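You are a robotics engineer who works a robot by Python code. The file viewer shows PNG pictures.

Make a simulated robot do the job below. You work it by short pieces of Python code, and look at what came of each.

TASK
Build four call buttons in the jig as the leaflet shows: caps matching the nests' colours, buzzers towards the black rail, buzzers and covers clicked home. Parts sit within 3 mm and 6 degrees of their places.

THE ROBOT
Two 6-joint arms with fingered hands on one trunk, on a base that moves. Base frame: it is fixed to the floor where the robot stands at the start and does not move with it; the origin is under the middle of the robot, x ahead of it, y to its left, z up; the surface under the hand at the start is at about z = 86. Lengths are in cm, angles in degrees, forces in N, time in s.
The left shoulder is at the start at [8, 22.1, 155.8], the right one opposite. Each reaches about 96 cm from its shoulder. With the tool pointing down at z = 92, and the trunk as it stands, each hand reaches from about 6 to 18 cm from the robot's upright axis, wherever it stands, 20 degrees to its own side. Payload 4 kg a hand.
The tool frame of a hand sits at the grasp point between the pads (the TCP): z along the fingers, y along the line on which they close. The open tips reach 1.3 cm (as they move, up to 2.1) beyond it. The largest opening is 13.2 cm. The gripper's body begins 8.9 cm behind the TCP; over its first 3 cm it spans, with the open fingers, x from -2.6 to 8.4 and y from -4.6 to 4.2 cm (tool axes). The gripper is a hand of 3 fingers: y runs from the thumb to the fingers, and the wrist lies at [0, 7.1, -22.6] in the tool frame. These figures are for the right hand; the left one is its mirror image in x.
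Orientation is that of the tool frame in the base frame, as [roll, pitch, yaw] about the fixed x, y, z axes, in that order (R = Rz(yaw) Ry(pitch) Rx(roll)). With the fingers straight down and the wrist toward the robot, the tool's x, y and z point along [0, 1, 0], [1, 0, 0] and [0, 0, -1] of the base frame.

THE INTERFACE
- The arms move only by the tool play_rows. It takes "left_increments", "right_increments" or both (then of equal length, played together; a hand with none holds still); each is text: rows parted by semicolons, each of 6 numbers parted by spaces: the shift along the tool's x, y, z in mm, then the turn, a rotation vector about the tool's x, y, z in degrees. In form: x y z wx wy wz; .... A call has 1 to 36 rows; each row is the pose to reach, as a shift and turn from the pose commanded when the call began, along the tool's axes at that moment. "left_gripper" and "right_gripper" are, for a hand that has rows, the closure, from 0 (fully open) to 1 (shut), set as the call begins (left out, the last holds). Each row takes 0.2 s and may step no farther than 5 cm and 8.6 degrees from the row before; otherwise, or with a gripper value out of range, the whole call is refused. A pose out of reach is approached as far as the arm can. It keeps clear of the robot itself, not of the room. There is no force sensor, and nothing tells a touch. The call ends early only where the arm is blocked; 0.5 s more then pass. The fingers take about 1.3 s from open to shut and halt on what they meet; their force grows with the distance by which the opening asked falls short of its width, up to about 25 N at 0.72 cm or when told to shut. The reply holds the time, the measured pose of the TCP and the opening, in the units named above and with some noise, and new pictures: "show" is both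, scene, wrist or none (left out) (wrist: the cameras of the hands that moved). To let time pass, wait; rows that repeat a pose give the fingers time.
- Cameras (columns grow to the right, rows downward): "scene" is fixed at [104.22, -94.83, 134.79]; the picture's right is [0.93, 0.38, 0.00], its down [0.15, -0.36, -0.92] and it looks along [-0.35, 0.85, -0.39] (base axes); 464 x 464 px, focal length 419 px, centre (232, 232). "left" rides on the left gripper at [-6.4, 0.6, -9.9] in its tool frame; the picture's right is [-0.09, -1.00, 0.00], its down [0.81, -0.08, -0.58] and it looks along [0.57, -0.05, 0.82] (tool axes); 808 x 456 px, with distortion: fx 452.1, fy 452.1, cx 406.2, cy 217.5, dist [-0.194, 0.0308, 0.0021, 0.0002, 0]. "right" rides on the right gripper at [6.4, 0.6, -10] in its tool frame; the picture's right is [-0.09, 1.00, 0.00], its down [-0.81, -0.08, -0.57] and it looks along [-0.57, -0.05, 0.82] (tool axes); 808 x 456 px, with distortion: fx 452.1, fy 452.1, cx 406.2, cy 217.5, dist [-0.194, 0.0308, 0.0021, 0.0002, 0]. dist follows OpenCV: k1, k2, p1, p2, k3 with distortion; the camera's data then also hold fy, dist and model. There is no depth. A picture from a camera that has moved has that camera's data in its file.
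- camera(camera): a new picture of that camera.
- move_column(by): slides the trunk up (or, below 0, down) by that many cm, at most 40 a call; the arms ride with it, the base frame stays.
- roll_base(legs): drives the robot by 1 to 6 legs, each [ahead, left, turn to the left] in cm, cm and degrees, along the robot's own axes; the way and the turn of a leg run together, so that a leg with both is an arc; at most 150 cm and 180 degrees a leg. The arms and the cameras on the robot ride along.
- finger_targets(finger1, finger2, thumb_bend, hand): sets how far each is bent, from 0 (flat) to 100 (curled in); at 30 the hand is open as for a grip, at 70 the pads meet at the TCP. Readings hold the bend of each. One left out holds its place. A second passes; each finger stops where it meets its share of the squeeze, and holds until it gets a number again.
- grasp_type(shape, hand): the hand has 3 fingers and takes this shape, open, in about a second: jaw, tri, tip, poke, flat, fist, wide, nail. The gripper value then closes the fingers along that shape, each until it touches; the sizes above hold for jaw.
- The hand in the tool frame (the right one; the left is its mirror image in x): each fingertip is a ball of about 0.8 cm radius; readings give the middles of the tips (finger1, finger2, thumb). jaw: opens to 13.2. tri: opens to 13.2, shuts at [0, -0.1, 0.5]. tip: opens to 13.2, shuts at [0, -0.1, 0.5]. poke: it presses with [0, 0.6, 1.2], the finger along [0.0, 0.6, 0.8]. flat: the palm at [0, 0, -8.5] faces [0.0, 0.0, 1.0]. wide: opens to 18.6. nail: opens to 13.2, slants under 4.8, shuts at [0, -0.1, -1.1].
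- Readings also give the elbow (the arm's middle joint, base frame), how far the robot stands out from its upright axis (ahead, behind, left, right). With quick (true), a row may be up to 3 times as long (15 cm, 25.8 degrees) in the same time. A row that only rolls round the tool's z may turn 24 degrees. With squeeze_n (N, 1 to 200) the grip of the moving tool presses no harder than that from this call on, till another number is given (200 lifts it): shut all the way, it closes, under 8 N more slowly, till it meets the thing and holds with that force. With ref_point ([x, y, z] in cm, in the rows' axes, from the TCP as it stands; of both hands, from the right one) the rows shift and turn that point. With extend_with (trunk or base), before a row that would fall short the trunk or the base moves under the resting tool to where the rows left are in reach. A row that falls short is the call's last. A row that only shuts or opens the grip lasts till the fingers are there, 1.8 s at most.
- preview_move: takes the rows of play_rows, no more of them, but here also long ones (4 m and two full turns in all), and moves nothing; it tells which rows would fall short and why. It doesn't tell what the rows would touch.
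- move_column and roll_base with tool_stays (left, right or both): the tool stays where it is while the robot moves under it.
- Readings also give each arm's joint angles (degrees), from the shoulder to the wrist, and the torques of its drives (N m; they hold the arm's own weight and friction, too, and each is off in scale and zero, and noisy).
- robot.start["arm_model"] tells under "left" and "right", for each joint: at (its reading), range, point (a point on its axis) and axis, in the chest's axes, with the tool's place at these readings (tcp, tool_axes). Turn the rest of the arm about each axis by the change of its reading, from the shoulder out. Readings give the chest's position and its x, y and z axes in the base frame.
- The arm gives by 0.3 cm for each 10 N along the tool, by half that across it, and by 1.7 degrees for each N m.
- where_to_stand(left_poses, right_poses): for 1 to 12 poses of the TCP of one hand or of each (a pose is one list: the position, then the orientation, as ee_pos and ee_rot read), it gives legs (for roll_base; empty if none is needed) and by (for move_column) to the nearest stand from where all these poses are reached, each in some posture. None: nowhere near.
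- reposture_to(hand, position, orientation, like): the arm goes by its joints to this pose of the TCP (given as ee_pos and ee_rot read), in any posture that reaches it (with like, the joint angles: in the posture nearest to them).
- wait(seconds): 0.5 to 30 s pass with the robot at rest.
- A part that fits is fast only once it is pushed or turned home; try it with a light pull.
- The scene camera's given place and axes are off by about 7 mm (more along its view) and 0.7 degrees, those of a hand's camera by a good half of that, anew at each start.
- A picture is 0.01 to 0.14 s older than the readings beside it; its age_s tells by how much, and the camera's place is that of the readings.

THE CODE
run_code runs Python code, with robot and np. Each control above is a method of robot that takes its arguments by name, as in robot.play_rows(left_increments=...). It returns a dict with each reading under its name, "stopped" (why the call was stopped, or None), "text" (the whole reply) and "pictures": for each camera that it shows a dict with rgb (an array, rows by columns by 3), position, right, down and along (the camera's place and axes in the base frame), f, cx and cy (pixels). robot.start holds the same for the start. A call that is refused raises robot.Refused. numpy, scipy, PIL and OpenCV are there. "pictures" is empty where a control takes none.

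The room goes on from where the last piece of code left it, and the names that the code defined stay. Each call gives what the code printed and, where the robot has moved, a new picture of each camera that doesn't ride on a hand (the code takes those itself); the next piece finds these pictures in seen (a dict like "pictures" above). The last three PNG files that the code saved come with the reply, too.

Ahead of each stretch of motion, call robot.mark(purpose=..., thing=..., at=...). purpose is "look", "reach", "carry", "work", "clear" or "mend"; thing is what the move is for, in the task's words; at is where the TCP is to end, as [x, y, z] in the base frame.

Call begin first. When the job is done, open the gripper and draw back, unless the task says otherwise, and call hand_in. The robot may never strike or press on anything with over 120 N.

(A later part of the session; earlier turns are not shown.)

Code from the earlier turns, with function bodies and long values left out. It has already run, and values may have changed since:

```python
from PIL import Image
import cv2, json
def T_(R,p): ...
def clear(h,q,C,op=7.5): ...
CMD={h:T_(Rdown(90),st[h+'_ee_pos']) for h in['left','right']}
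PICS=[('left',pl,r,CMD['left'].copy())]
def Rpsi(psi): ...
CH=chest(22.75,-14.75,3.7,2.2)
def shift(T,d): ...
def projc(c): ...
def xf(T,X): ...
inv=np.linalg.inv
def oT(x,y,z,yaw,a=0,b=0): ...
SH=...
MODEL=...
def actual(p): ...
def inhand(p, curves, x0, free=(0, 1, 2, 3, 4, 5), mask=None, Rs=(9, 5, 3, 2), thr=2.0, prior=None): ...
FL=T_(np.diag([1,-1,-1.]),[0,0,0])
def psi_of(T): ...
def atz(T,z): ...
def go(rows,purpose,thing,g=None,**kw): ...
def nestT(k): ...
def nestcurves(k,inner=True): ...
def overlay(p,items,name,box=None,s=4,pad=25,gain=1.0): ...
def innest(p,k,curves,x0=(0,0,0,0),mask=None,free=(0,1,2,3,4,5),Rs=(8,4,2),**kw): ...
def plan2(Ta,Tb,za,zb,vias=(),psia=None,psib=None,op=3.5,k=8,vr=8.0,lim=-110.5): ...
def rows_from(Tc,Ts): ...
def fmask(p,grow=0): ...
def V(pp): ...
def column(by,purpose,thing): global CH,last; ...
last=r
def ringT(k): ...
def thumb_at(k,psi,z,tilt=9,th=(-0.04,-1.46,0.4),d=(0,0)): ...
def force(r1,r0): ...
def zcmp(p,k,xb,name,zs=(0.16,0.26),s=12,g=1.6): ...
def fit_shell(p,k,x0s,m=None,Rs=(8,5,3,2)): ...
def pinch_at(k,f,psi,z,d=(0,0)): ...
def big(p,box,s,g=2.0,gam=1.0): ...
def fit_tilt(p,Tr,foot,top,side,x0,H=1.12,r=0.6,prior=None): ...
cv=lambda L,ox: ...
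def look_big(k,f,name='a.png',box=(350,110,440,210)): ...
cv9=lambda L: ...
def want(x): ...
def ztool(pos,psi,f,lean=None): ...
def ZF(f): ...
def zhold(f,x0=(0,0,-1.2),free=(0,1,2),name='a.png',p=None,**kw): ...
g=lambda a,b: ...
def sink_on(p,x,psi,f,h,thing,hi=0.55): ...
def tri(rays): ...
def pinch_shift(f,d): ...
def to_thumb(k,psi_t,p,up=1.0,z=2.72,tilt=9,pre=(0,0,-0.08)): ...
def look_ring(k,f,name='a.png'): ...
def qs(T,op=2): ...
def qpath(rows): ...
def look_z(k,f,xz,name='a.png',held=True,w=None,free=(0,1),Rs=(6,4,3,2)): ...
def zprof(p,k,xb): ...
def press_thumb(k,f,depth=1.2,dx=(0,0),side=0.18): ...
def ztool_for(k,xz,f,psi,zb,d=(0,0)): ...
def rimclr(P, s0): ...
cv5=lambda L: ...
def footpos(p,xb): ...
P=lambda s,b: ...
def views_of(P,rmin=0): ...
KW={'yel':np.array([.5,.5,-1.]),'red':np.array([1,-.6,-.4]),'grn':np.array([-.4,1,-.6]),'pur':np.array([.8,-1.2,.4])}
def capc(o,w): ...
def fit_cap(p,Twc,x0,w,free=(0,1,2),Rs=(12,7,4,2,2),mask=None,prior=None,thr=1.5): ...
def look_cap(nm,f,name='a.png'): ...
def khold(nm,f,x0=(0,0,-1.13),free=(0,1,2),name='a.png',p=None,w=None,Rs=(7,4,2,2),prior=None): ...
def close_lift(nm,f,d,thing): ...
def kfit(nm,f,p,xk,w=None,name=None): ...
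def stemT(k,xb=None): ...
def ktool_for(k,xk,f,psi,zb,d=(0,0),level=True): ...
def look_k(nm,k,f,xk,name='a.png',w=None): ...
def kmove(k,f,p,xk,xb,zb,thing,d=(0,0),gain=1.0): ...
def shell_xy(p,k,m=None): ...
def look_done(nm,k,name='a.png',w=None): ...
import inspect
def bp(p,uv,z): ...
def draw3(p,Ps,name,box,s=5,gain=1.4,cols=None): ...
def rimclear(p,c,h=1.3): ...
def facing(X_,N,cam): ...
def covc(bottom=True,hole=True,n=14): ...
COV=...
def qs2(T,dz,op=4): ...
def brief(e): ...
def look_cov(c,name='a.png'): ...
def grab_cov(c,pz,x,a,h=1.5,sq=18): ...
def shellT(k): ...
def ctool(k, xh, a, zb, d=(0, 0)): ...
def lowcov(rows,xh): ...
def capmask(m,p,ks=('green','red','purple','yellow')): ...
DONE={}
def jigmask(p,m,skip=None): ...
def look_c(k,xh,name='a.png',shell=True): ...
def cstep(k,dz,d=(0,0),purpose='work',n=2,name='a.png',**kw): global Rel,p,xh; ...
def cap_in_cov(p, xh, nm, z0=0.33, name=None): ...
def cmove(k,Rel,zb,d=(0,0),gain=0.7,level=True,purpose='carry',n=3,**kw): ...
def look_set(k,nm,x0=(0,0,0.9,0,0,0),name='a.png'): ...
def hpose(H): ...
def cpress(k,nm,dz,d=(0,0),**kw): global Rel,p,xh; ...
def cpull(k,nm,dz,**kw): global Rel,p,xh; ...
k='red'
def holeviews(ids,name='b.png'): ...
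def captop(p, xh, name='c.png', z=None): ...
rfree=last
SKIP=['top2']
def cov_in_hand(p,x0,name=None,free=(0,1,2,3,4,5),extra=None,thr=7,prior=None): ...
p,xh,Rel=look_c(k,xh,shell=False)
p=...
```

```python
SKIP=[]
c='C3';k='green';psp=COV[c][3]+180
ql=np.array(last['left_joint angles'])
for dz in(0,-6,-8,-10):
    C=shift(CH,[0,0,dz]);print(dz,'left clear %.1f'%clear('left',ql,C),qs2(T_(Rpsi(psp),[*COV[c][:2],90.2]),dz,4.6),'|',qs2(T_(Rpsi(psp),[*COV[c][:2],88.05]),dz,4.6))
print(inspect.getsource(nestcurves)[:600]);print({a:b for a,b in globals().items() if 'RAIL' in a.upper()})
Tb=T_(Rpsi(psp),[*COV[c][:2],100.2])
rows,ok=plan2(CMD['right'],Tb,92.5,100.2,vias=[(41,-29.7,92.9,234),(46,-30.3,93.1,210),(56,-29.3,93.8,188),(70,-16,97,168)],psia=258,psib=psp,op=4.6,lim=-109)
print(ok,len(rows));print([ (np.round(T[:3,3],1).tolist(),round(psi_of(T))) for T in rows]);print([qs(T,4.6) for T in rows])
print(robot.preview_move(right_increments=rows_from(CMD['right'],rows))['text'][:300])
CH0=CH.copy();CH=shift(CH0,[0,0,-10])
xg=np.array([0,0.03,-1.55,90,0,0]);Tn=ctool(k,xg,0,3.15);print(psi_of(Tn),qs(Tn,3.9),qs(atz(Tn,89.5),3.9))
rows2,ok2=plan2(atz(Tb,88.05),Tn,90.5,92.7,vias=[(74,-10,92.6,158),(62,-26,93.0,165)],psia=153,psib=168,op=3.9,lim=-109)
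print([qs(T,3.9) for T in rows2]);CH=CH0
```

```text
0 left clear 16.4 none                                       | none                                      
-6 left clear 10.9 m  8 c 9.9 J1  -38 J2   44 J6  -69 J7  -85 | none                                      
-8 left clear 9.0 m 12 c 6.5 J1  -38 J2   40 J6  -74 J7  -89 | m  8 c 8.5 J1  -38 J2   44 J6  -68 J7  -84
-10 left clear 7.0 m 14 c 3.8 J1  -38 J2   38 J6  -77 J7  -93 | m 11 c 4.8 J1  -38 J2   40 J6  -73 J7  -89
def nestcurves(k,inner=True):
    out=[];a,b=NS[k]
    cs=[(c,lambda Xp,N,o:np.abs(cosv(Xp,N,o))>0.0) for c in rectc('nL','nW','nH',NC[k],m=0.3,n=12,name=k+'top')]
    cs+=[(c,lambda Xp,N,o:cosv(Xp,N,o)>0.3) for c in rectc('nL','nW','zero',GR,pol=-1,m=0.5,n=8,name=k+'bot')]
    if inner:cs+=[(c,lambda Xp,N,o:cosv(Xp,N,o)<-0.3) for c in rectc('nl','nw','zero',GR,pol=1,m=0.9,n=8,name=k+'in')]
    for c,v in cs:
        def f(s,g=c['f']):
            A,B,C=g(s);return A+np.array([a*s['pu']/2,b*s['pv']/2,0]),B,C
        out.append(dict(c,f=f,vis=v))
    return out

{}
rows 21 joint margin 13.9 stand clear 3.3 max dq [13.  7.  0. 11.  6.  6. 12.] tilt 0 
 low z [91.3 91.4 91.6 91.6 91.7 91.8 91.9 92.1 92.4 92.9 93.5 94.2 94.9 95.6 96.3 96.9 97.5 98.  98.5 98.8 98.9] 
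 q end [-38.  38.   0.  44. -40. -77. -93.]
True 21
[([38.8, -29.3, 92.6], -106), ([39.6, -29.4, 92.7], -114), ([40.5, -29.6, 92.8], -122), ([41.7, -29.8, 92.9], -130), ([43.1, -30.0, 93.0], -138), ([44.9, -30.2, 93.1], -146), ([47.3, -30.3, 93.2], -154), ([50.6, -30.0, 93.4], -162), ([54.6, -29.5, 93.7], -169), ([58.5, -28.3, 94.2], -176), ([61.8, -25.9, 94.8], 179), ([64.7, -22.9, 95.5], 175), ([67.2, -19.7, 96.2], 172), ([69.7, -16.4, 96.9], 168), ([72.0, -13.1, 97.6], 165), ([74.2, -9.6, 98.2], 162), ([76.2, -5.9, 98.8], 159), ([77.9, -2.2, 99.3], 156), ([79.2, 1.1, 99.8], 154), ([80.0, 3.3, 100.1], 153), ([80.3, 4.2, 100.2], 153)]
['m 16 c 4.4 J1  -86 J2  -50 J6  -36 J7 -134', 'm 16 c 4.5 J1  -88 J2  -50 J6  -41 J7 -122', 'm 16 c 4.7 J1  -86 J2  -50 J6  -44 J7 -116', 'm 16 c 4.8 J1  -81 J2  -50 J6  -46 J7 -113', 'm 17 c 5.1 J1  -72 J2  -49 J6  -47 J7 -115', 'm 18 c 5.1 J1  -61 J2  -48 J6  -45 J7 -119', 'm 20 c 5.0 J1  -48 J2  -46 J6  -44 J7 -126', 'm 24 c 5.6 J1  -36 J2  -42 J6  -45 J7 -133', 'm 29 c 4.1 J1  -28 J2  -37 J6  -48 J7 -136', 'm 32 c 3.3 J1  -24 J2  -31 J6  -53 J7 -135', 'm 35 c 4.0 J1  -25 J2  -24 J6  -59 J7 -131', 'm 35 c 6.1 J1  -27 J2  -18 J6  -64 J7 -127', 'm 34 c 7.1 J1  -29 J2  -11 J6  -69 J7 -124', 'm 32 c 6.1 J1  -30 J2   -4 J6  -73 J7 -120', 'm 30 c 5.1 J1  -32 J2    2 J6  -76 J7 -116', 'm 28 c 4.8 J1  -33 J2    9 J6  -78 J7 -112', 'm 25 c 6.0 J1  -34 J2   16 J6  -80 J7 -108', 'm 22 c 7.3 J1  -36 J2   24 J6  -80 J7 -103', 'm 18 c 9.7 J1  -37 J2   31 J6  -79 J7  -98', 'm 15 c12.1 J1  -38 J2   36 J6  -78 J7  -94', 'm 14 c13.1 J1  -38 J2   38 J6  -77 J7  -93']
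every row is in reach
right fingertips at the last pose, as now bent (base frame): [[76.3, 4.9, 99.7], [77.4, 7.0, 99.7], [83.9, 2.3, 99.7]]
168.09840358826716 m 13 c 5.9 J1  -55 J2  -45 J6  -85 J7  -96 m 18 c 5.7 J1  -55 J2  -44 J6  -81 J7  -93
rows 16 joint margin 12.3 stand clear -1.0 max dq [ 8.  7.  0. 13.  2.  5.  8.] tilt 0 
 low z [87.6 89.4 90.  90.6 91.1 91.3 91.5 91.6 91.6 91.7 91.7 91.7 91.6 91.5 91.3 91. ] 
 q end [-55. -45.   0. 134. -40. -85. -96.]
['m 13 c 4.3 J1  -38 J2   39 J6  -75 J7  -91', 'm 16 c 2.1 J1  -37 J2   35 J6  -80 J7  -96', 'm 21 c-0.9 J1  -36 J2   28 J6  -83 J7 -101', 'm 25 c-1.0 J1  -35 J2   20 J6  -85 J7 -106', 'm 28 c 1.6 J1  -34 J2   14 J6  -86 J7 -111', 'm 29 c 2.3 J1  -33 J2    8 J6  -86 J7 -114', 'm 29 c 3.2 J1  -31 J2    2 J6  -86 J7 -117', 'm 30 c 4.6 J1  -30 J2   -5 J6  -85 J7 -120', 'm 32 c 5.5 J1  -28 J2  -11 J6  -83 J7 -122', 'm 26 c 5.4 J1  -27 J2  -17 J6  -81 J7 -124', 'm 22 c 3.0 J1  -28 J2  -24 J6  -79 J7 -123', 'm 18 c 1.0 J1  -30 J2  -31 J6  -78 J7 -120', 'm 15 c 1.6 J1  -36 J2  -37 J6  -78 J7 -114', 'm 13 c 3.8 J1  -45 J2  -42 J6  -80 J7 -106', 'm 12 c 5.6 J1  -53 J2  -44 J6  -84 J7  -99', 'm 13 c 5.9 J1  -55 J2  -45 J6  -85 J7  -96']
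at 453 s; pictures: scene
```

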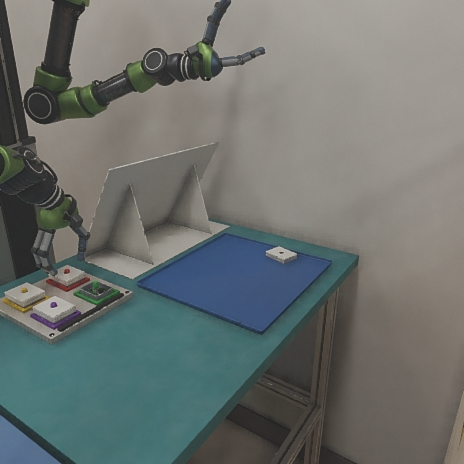

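```python
Tb=T_(Rpsi(psp),[*COV[c][:2],99.2])
rows,ok=plan2(CMD['right'],Tb,92.5,99.2,vias=[(41,-29.7,92.9,234),(46,-30.3,93.1,210),(56,-29.3,93.8,188),(70,-16,96.5,168)],psia=258,psib=psp,op=4.6,lim=-109)
assert ok
r=go(rows,'reach','cover',g=0.43)
r=column(-9,'reach','cover')
pz,x=look_cov(c);print(last['right_fingertips'],last['left_ee_pos'])
```

```text
rows 21 joint margin 12.9 stand clear 3.2 max dq [13.  8.  0. 11.  6.  6. 12.] tilt 0 
 low z [91.3 91.4 91.6 91.6 91.7 91.8 91.9 92.1 92.4 92.8 93.4 94.  94.5 95.1 95.7 96.2 96.7 97.2 97.6 97.8 97.9] 
 q end [-38.  39.   0.  41. -41. -76. -91.]
t 458.4 stopped None base [24.54, -20.2, 14.4] chest [24.8, -19.88, 158.16]
right [80.33, 4.18, 99.16] [179.8, 0.0, -117.6] w 7.6 q [-37.9, 37.7, 0.0, 43.5, -40.3, -76.8, -92.0] err [ 0.03  0.03 -0.04] [-0.2 -0.   0.2]
trunk moved -8.97
t 460.1 stopped None base [24.54, -20.2, 14.4] chest [24.73, -19.97, 149.11]
right [80.31, 4.11, 90.15] [179.8, 0.0, -117.6] w 7.6 q [-37.8, 37.4, 0.0, 44.1, -40.3, -77.0, -92.3] err [ 0.01 -0.04 -0.05] [-0.2 -0.   0.2]
C3 [ 80.22   4.22  86.52 -27.09] (81, 0.15, 0.94) z free [ 80.22   4.21  86.54 -27.09] (90, 0.11, 0.96)
 tool in cover [ 0.14 -0.08  3.69] psi 179.48 tilt [-0.17 -0.06]
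[[1.21, 4.47, 0.52], [-1.19, 4.45, 0.48], [-0.06, -4.59, 0.49]] [66.33, 9.47, 133.57]
at 460 s; pictures: scene, a.png
```

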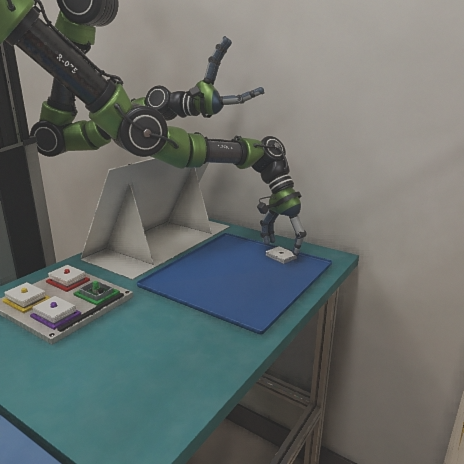

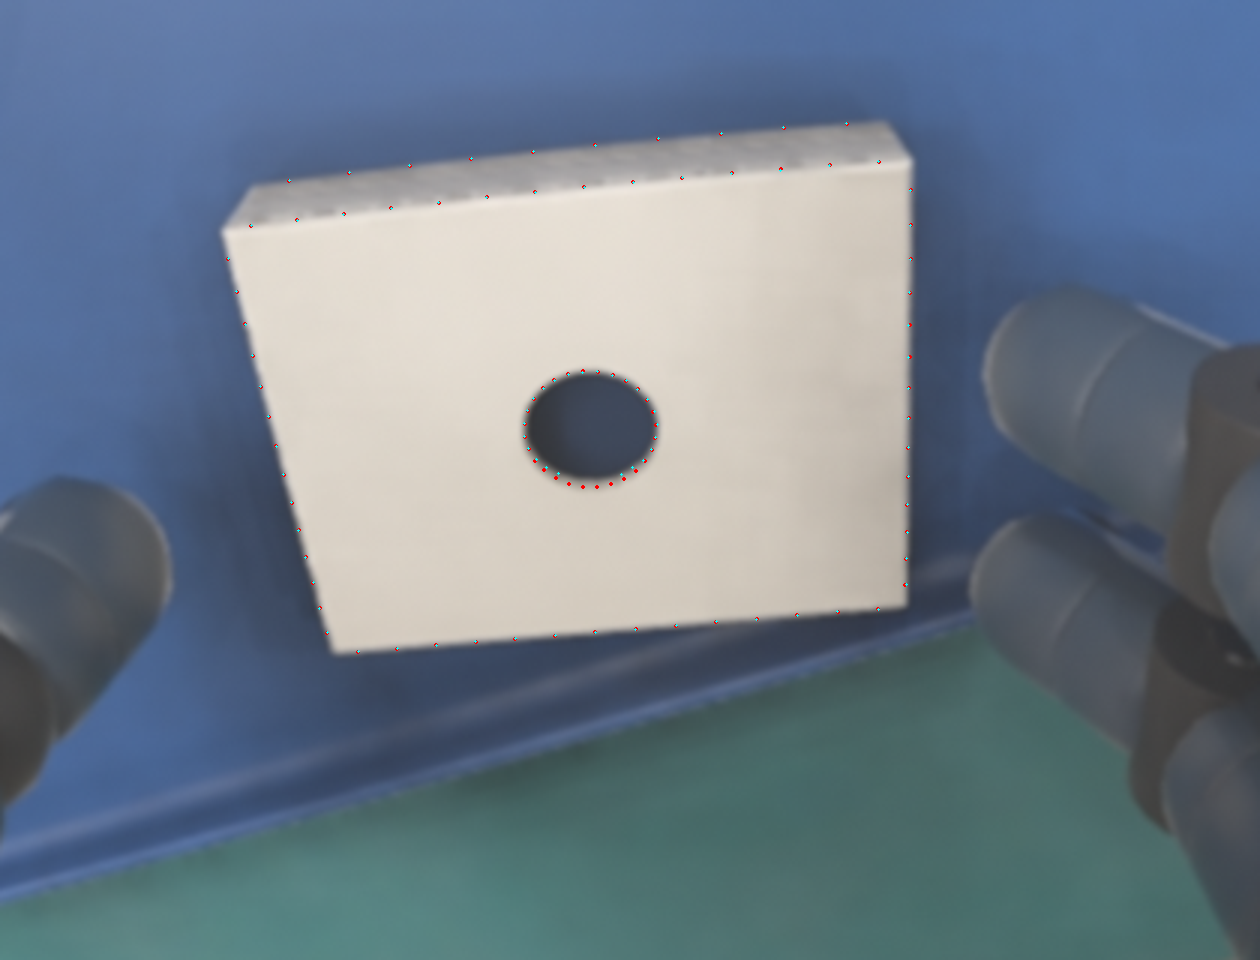

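```python
rr_=bp(pz,[(400,260.7),(523,224)],87.35);u=rr_[1,:2]-rr_[0,:2];u/=np.linalg.norm(u);n_=np.array([-u[1],u[0]])
tp=xf(T_(Rpsi(x[3]+180),[x[0],x[1],x[2]+1.55]),np.array(last['right_fingertips']));dd=np.abs((tp[:,:2]-rr_[0,:2])@n_);print('tips to rim',dd)
assert dd.min()>1.1
p,xh=grab_cov(c,pz,x,180,h=1.55,sq=18)
```

```text
tips to rim [4.07 1.76 5.23]
t 461.4 stopped None base [24.54, -20.2, 14.4] chest [24.75, -19.96, 149.1]
right [80.2, 4.27, 88.11] [-179.8, 0.2, -117.1] w 7.6 q [-38.1, 39.2, 0.0, 37.3, -41.5, -72.9, -88.8] err [-0.01 -0.01  0.05] [ 0.03 -0.14  0.22]
cover in hand [ 0.02  0.07 -1.6  89.97  0.    0.  ] (101, 0.1, 0.99)
t 462.8 stopped None base [24.54, -20.2, 14.4] chest [24.75, -19.95, 149.1]
right [80.19, 4.26, 88.09] [-179.8, 0.2, -117.1] w 5.93 q [-38.1, 39.2, 0.0, 37.3, -41.5, -72.9, -88.7] err [-0.02 -0.02  0.03] [ 0.03 -0.14  0.22]
cover in hand [-0.01  0.11 -1.48 90.16 -0.01 -0.78] (79, 0.1, 0.99)
[[1.21, 3.81, 0.47], [-1.15, 3.8, 0.45], [0.06, -3.9, 0.43]] [52.0, 52.0, 51.0]
at 463 s; pictures: scene, a.png
```

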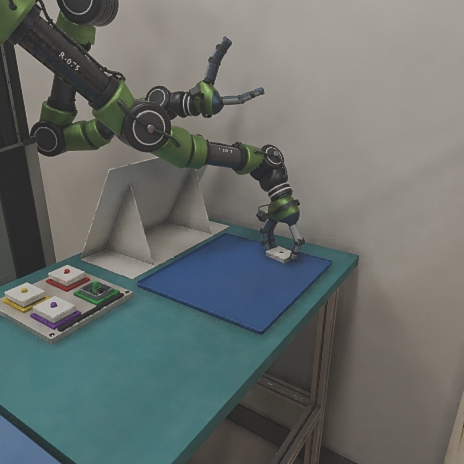

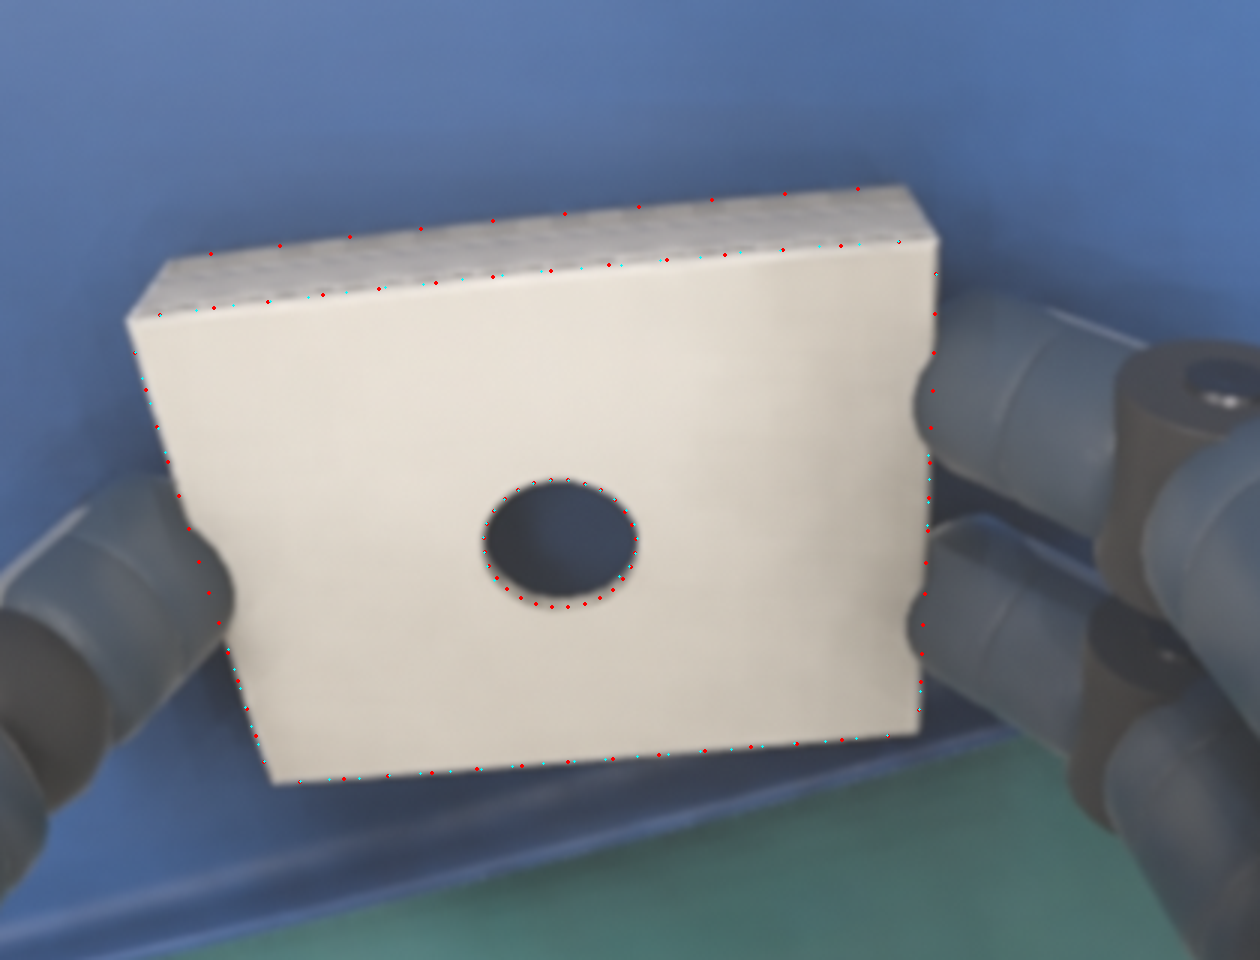

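```python
xh0=xh.copy();nm='grn'
r=column(9,'carry','cover')
Tb=ctool(k,xh*[1,1,1,1,.6,.6],0,3.15,d=(-0.11,0.0));print(psi_of(Tb),qs(Tb,3.9))
rows,ok=plan2(CMD['right'],Tb,97,92.7,vias=[(73,-12,95.3,158),(61.5,-27,93.4,166),(54,-31,93.0,168)],psia=153,psib=168,op=3.9,lim=-109)
print(ok,len(rows));print(lowcov(rows,xh));print([qs(T,3.9) for T in rows])
assert ok
r=go(rows,'carry','cover')
p,xh,Rel=look_c(k,xh,shell=False);print(last['right_fingertips'])
xa=0.5*(xh+xh0);Rel=inv(shellT(k))@actual(p)@FL@oT(*xa);print(Rel[:3,3],np.degrees(Rel[:2,2]))
```

```text
trunk moved 8.91
t 464.6 stopped None base [24.54, -20.2, 14.4] chest [24.77, -19.96, 158.06]
right [80.23, 4.39, 96.98] [-179.8, 0.2, -117.1] w 5.93 q [-38.1, 39.2, 0.0, 37.3, -41.5, -72.9, -88.8] err [ 0.02  0.11 -0.08] [ 0.03 -0.14  0.22]
167.94283065247032 m 25 c 5.9 J1  -55 J2  -41 J6  -73 J7  -87
rows 16 joint margin 11.8 stand clear 2.4 max dq [10.  7.  0. 11.  2.  5. 10.] tilt 0 
 low z [95.7 95.4 95.1 94.7 94.3 93.9 93.5 93.1 92.7 92.3 92.1 91.9 91.7 91.6 91.4 90.9] 
 q end [-55. -41.   0. 116. -41. -73. -87.]
True 16
[95.4 95.2 94.9 94.5 94.1 93.7 93.3 92.9 92.5 92.1 91.8 91.7 91.5 91.3 91.1 90.7]
['m 12 c12.4 J1  -38 J2   39 J6  -72 J7  -89', 'm 15 c10.5 J1  -37 J2   32 J6  -75 J7  -93', 'm 19 c 7.7 J1  -36 J2   25 J6  -77 J7  -98', 'm 23 c 6.0 J1  -35 J2   18 J6  -78 J7 -101', 'm 25 c 4.6 J1  -33 J2   11 J6  -78 J7 -105', 'm 28 c 4.4 J1  -32 J2    5 J6  -77 J7 -108', 'm 30 c 5.0 J1  -30 J2   -1 J6  -75 J7 -110', 'm 32 c 6.3 J1  -29 J2   -7 J6  -73 J7 -113', 'm 33 c 6.7 J1  -27 J2  -13 J6  -70 J7 -115', 'm 35 c 5.0 J1  -26 J2  -19 J6  -67 J7 -116', 'm 36 c 3.0 J1  -26 J2  -25 J6  -64 J7 -116', 'm 34 c 2.4 J1  -27 J2  -31 J6  -62 J7 -114', 'm 30 c 3.3 J1  -33 J2  -36 J6  -63 J7 -107', 'm 27 c 4.9 J1  -44 J2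  -39 J6  -68 J7  -97', 'm 25 c 5.8 J1  -53 J2  -41 J6  -72 J7  -89', 'm 25 c 5.9 J1  -55 J2  -41 J6  -73 J7  -87']
t 469.0 stopped None base [24.54, -20.2, 14.4] chest [24.63, -20.16, 158.07]
right [47.65, -31.1, 92.17] [179.6, 0.3, -101.9] w 5.93 q [-57.7, -41.0, 0.0, 116.3, -41.0, -75.0, -84.8] err [-0.3   0.13 -0.01] [ 0.07 -0.29 -0.16]
cover in hand [-0.03  0.1  -1.54 90.32  0.13 -0.5 ] (74, 0.16, 0.93)
located [ 47.71 -31.11  92.25] psi 167.96 tilt [-0.41  0.26] vs meas [-0.01  0.01 -0.06  0.   -0.    0.06] vs cmd [-0.24  0.13  0.07] 36 med 0.11
cover on shell [-0.38  0.1   3.16] yaw 0.18 tilt [-0.05 -0.3 ] | hole from stem [-0.26  0.07]
[[1.21, 3.81, 0.47], [-1.15, 3.8, 0.45], [0.06, -3.9, 0.43]]
[-0.37  0.09  3.19] [-0.19 -0.23]
at 469 s; pictures: scene, a.png
```

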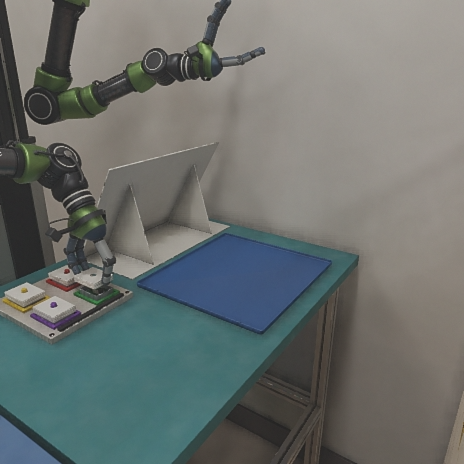

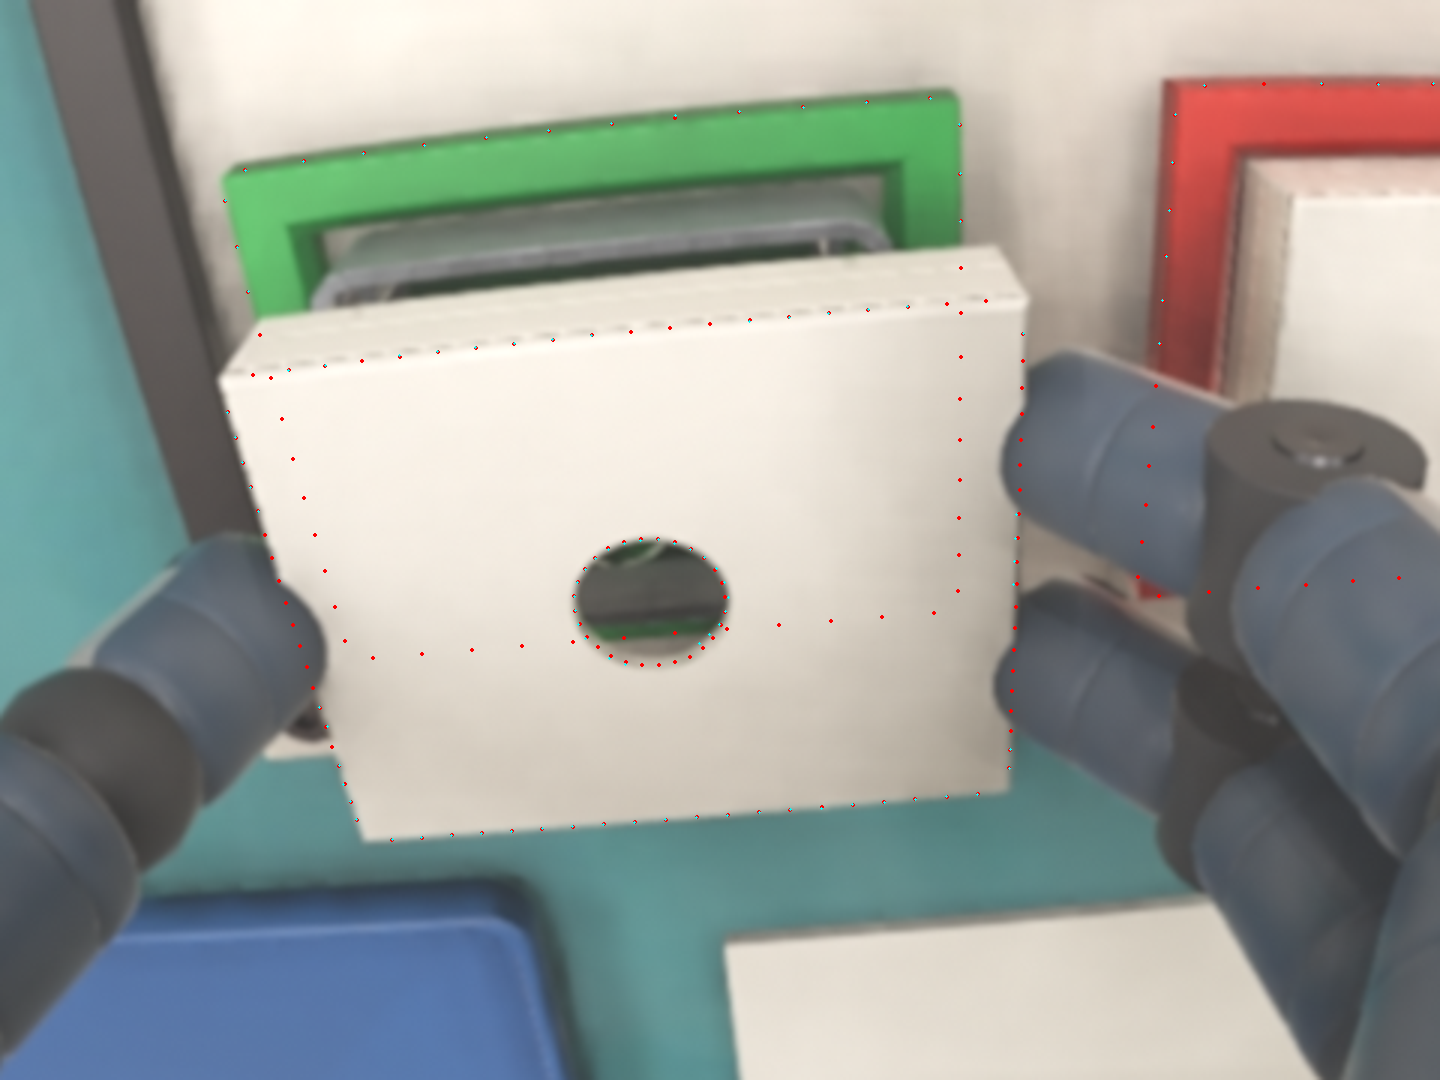

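```python
r=cmove(k,Rel,2.05,gain=0.6,d=(-0.11,0.0))
p,xh,Rel=look_c(k,xh,shell=False);print(last['right_fingertips'])
xa=0.5*(xh+xh0);Rel=inv(shellT(k))@actual(p)@FL@oT(*xa);print(Rel[:3,3],np.degrees(Rel[:2,2]))
src=inspect.getsource(captop).replace('[0,0.1,z-1.66','[-0.1,0.0,z-1.66');exec(src);xt=captop(p,xh,name='b.png')
```

```text
t 469.8 stopped None base [24.54, -20.2, 14.4] chest [24.64, -20.16, 158.07]
right [47.87, -31.31, 91.29] [179.6, 0.3, -101.9] w 5.93 q [-56.4, -40.5, 0.0, 114.2, -41.3, -73.0, -84.7] err [-0.23  0.01  0.25] [ 0.18 -0.43 -0.22]
cover in hand [-0.04  0.11 -1.55 90.19  0.18 -0.63] (74, 0.21, 0.97)
located [ 47.92 -31.26  91.18] psi 168.01 tilt [-0.41  0.28] vs meas [-0.08  0.03  0.05  0.   -0.01  0.07] vs cmd [-0.18  0.06  0.14] 36 med 0.14
cover on shell [-0.14  0.01  2.08] yaw 0.10 tilt [-0.16 -0.37] | hole from stem [-0.02 -0.04]
[[1.21, 3.81, 0.47], [-1.15, 3.8, 0.45], [0.06, -3.9, 0.43]]
[-0.14 -0.01  2.12] [-0.24 -0.28]
cap top in shell frame [0.05 0.18] (18, 0.31, 0.83)
at 470 s; pictures: scene, a.png, b.png
```

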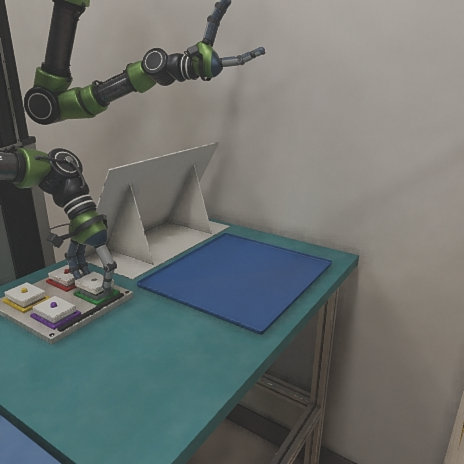

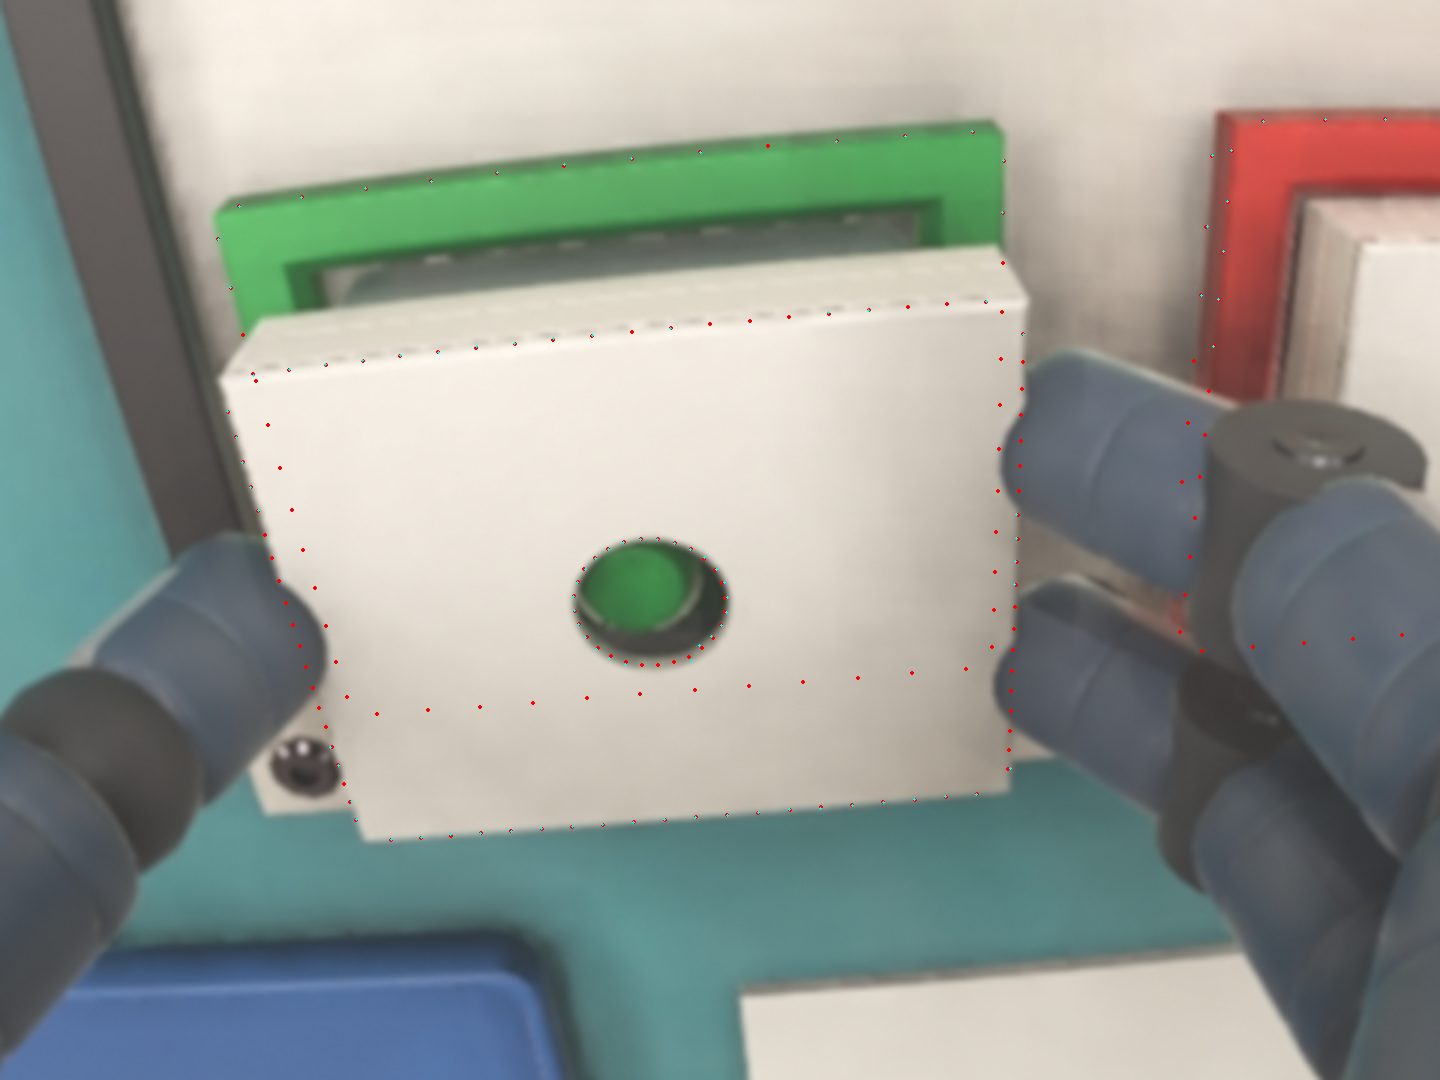

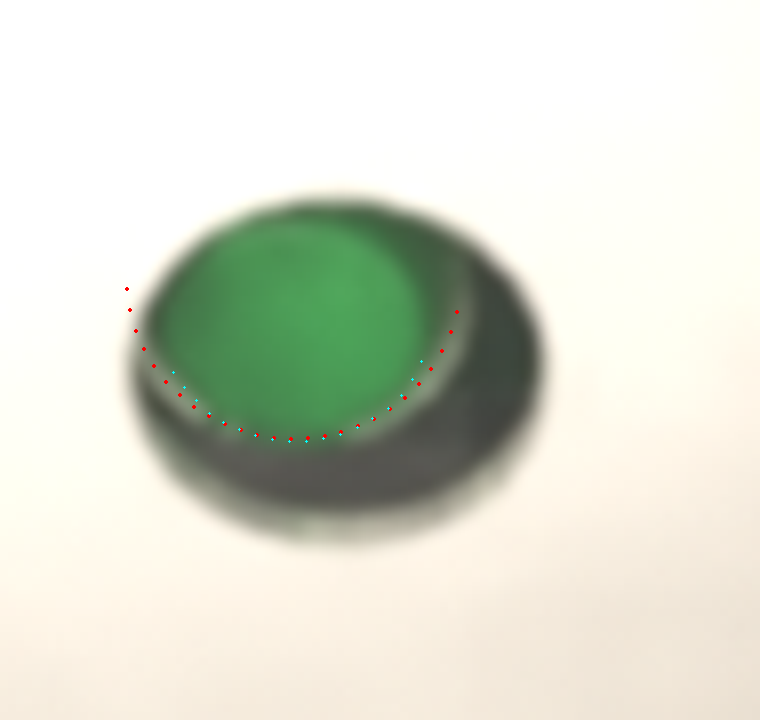

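```python
ct=xf(stemT(k),[0,0,2.65])[0];vs=[v for v in views_of(ct) if v[1]>208];print(vs,len(PICS))
t=np.linspace(0,2*np.pi,24);C1_=xf(stemT(k),np.c_[.39*np.cos(t),.39*np.sin(t),0*t+2.62]);C2_=xf(stemT(k),np.c_[.6*np.cos(t),.6*np.sin(t),0*t+2.3])
ims=[]
for d_,i,u in sorted(vs,key=lambda a:a[1])[-6:]:
    b=(int(u[0]-45),int(u[1]-45),int(u[0]+45),int(u[1]+45));ims.append(draw3(PICS[i][1],[C1_,C2_],None,b,s=6,gain=1.2));print(i)
W=Image.new('RGB',(540*3,540*2))
for j,im in enumerate(ims):W.paste(im,(540*(j%3),540*(j//3)))
W.save('a.png');force(last,PICS[-2][2])
```

```text
[(12.5, 209, array([394.37, 211.77])), (12.5, 255, array([386.18, 191.06])), (13.4, 254, array([378.83, 169.49])), (14.1, 211, array([388.93, 185.75])), (14.6, 232, array([755.37, 183.9 ])), (14.7, 231, array([750.15, 177.54])), (14.7, 234, array([754.74, 182.75])), (15.0, 233, array([747.06, 175.69])), (15.3, 230, array([739.64, 167.7 ])), (16.5, 229, array([716.27, 149.6 ])), (16.5, 235, array([700.33, 142.  ]))] 256
232
233
234
235
254
255
dtau [ 1.15  0.53  0.08 -0.38 -0.04  0.09 -0.16] F [-3.2  0.   2.5] Jz [ 0.    0.11  0.33 -0.07 -0.01  0.  ]
at 470 s; pictures: a.png
```

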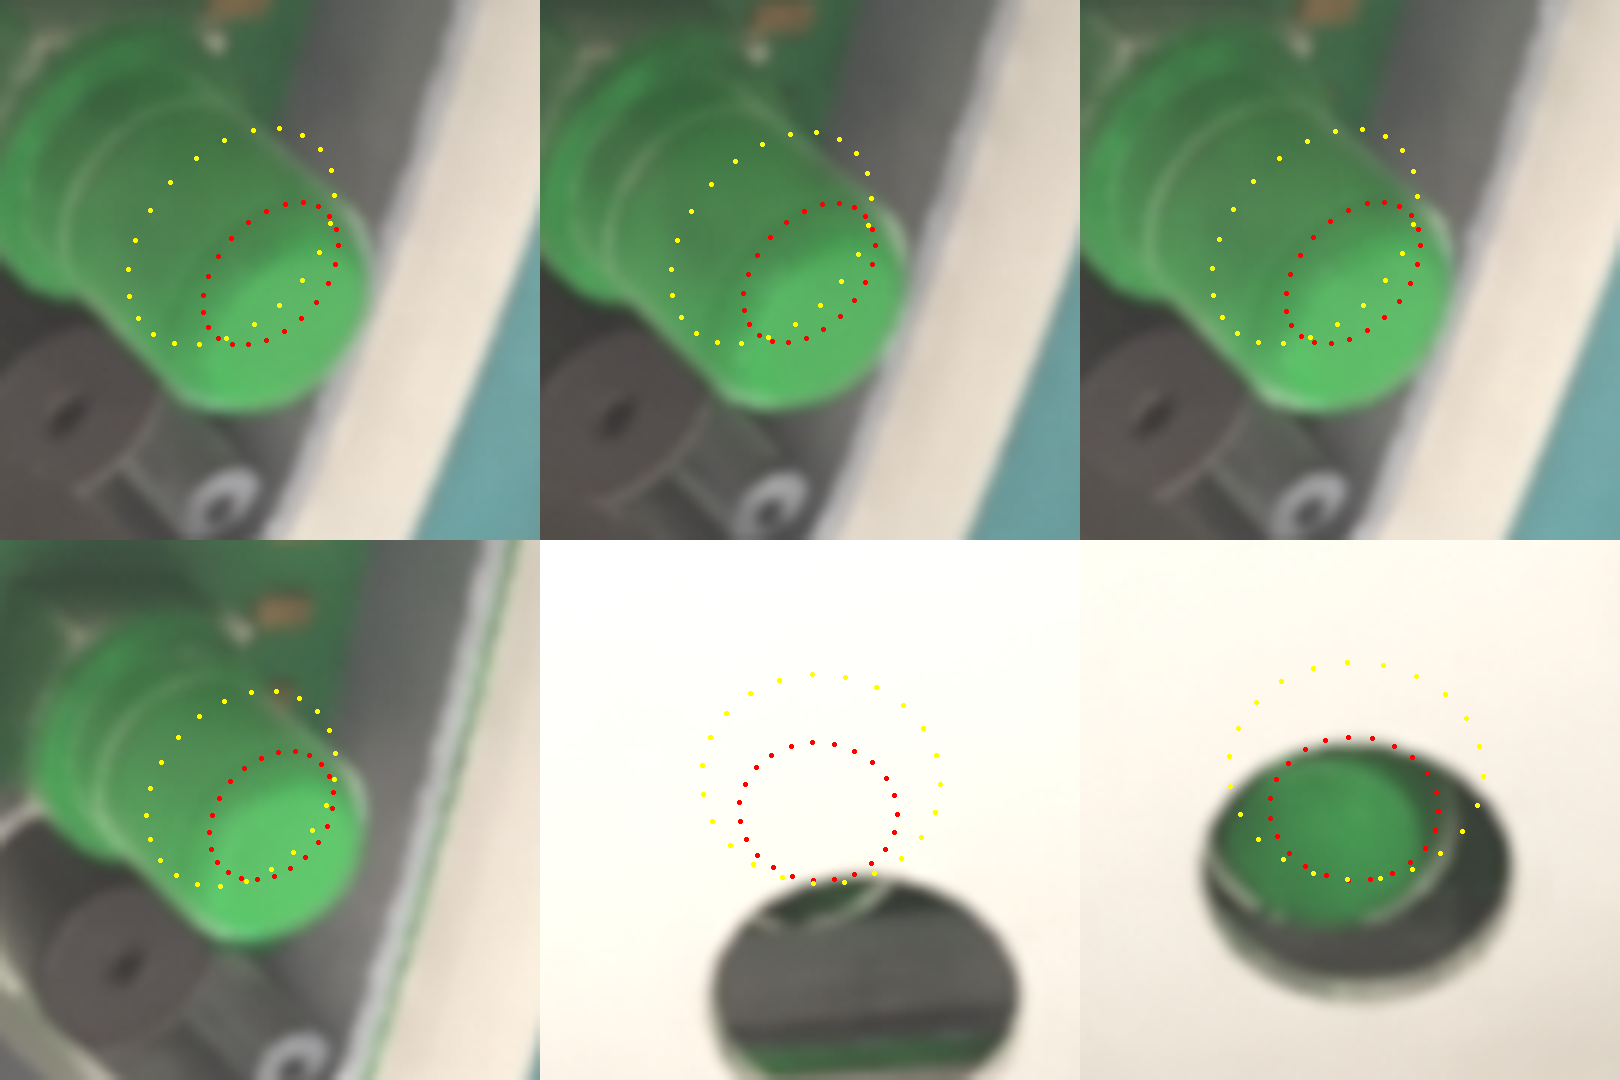

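```python
ims=[]
for i in(211,229,232,235):
    q=PICS[i][1];S_=stemT(k)
    bz=xf(S_,np.c_[SH['rx']+.55*np.cos(t),.55*np.sin(t),0*t+1.35]);bh=xf(S_,[[SH['rx'],0,1.35]])
    rim_=xf(shellT(k),np.array([(a,SH['bW']/2*s_,1.42) for s_ in(-1,1) for a in np.linspace(-2.6,2.6,14)]+[(SH['bL']/2*s_,b,1.42) for s_ in(-1,1) for b in np.linspace(-1.9,1.9,10)]))
    fl=xf(S_,np.c_[.745*np.cos(t),.745*np.sin(t),0*t+1.03])
    pads=np.concatenate([xf(S_,c_['f'](SH)[0]) for c_ in MODEL['pcb']])
    u=projc(xf(inv(V(q)),xf(S_,[0,0,1.5])))[0]
    b=(int(min(u[0]-100,608)),int(max(0,u[1]-90)));ims.append(draw3(q,[C1_,fl,np.r_[bz,bh],rim_,pads],None,(b[0],b[1],b[0]+200,b[1]+180),s=4,gain=1.2))
W=Image.new('RGB',(1600,1440))
for j,im in enumerate(ims):W.paste(im,(800*(j%2),720*(j//2)))
W.save('a.png')
```

```text
at 470 s; pictures: a.png
```

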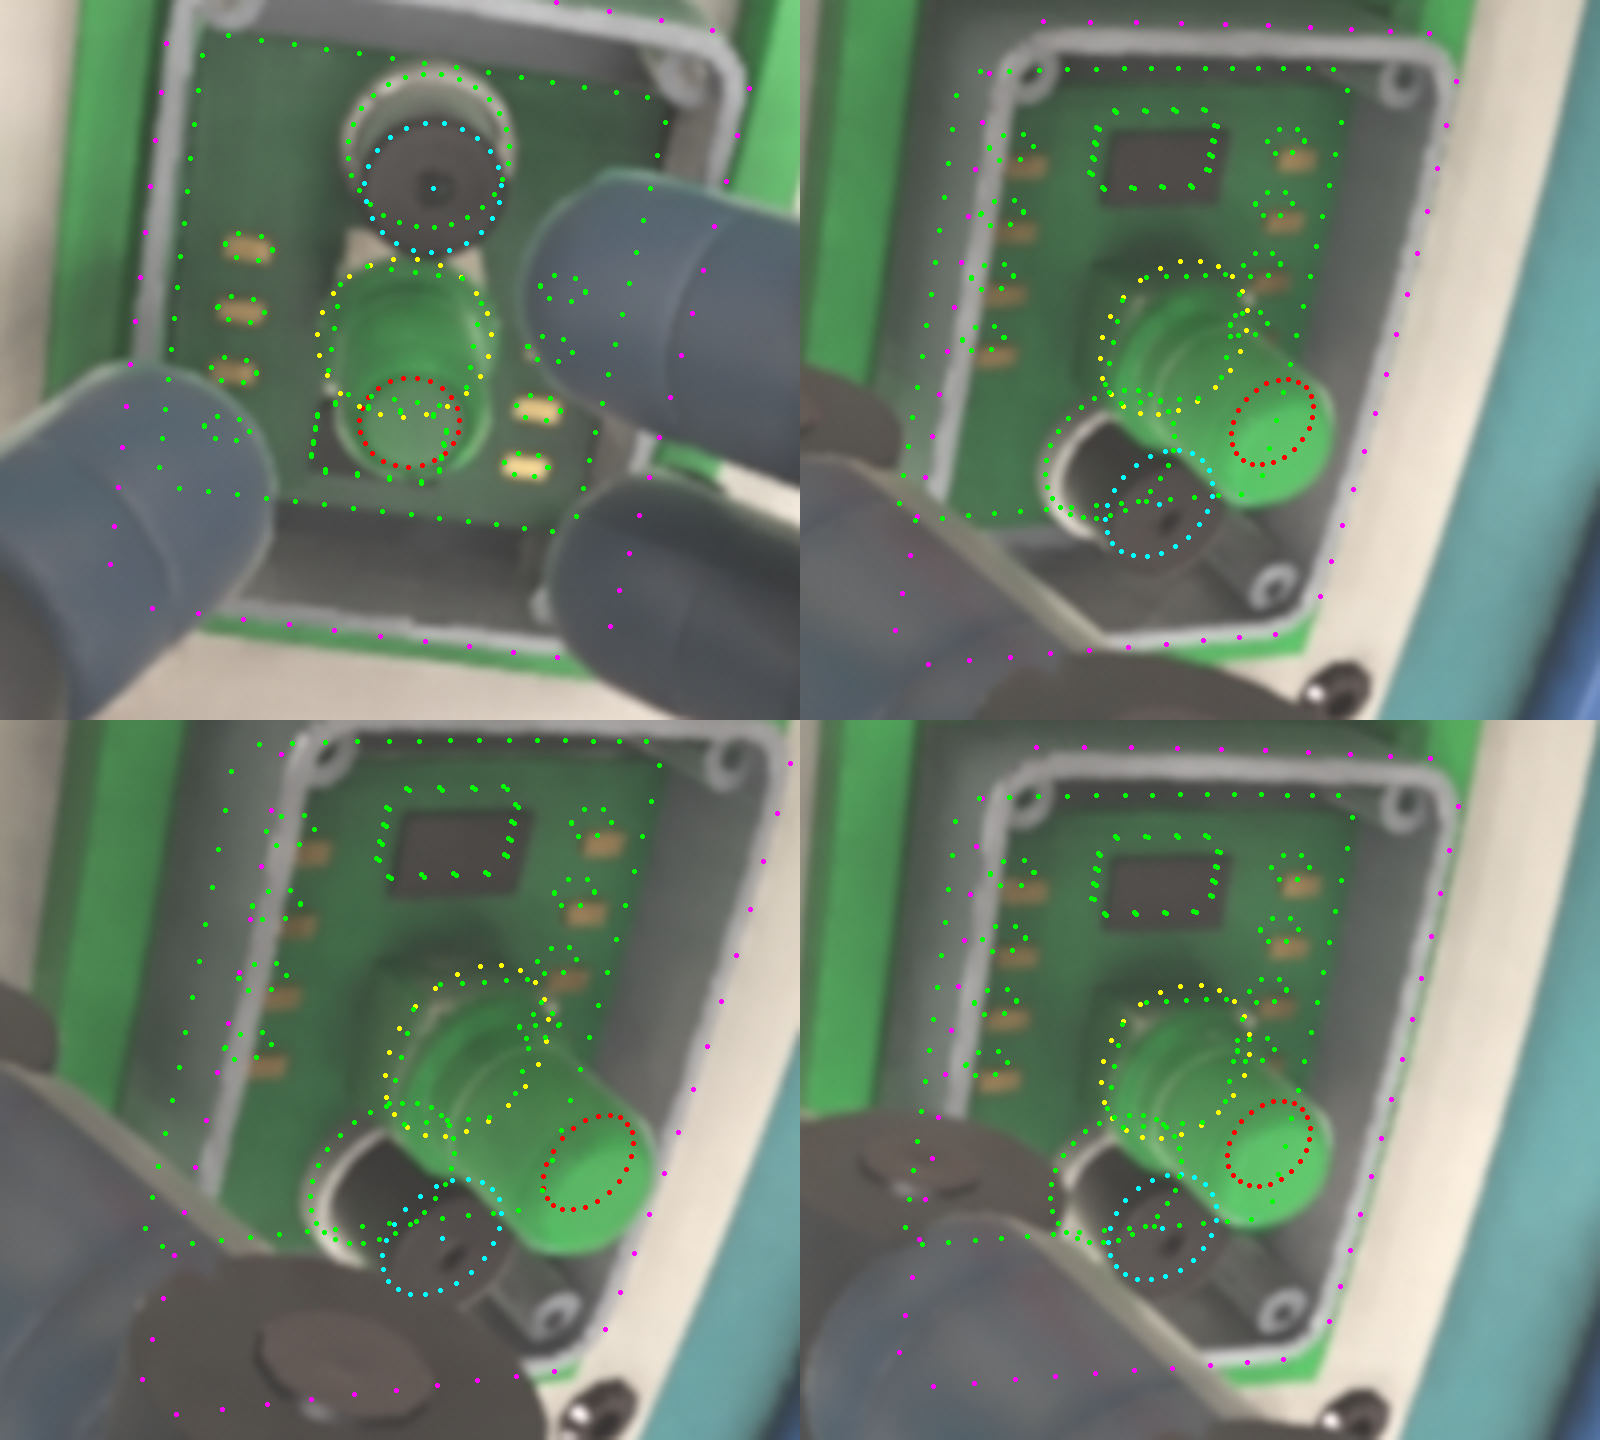

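```python
def gfit(i,x0):
    q=PICS[i][1];m=fmask(q,2);Tcs=inv(V(q))@stemT(k,np.array(x0,float));tt=np.linspace(0,2*np.pi,16)
    m2=m.copy()
    cv2.fillConvexPoly(m2,cv2.convexHull(projc(xf(Tcs,np.array([(r_*np.cos(a),r_*np.sin(a),z) for a in tt for z,r_ in((.1,.9),(1.4,.9),(2.8,.7))]))).astype(np.int32)),1)
    cv2.fillConvexPoly(m2,cv2.convexHull(projc(xf(Tcs,np.array([(SH['rx']+.66*np.cos(a),.66*np.sin(a),z) for a in tt for z in(.7,1.4)]))).astype(np.int32)),1)
    xb,itb,qb=innest(q,k,MODEL['pcb'],x0=x0,mask=m2,free=(0,1,3),Rs=(4,3,2,2))
    xs,its,qs_=innest(q,k,MODEL['base2'],x0=[0,0.05,0.07,0],mask=m2,free=(0,1,3),Rs=(4,3,2))
    Tsc=inv(stemT(k,xb))@V(q)
    xc,it,qc=fit_cap(q,Tsc,[0,0,1.03],KW['grn'],free=(0,1),Rs=(6,4,2,2))
    print(i,'board',xb[:4],qb,'shell',xs[[0,1,3]],qs_,'cap',xc[:2],qc,'cam',Tsc[:3,3].round(1));return q,[itb,its,it]
ims=[]
for i,x0 in((211,[-.21,.08,.18,1]),(229,[-.04,.14,.18,1]),(231,[-.04,.14,.18,1]),(232,[-.04,.14,.18,1]),(235,[-.04,.14,.18,1])):
    q,its=gfit(i,x0)
    if i in(211,229,232,235):
        u=projc(xf(inv(V(q)),xf(stemT(k),[0,0,1.5])))[0];b=(int(min(u[0]-100,608)),int(max(0,u[1]-90)))
        ims.append(overlay(q,its,None,box=(b[0],b[1],b[0]+200,b[1]+180),s=4,gain=1.2))
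W=Image.new('RGB',(1600,1440))
for j,im in enumerate(ims):W.paste(im,(800*(j%2),720*(j//2)))
W.save('a.png')
```

```text
211 board [-0.21  0.08  0.18  1.07] (63, 0.15, 1.0) shell [-0.08  0.04  0.19] (73, 0.22, 0.97) cap [ 0.   -0.05] (55, 0.31, 0.87) cam [ 6.2  1.3 15.2]
229 board [-0.01  0.24  0.18  1.07] (80, 0.17, 0.91) shell [-0.02  0.08  0.2 ] (75, 0.24, 0.96) cap [0.09 0.01] (62, 0.18, 0.89) cam [-6.9 -9.6 14.4]
231 board [-0.01  0.26  0.18  1.07] (76, 0.22, 0.91) shell [-0.03  0.09  0.14] (65, 0.23, 0.88) cap [0.1  0.02] (58, 0.26, 0.78) cam [-6.7 -9.4 12.2]
232 board [-0.01  0.26  0.18  1.15] (76, 0.23, 0.91) shell [-0.03  0.08  0.07] (65, 0.29, 0.94) cap [0.1  0.01] (57, 0.21, 0.75) cam [-6.8 -9.4 11.9]
235 board [-0.02  0.23  0.18  1.12] (82, 0.19, 0.93) shell [-0.02  0.07 -0.04] (78, 0.28, 0.94) cap [0.09 0.01] (61, 0.17, 0.9) cam [-6.8 -9.1 14.8]
at 470 s; pictures: a.png
```

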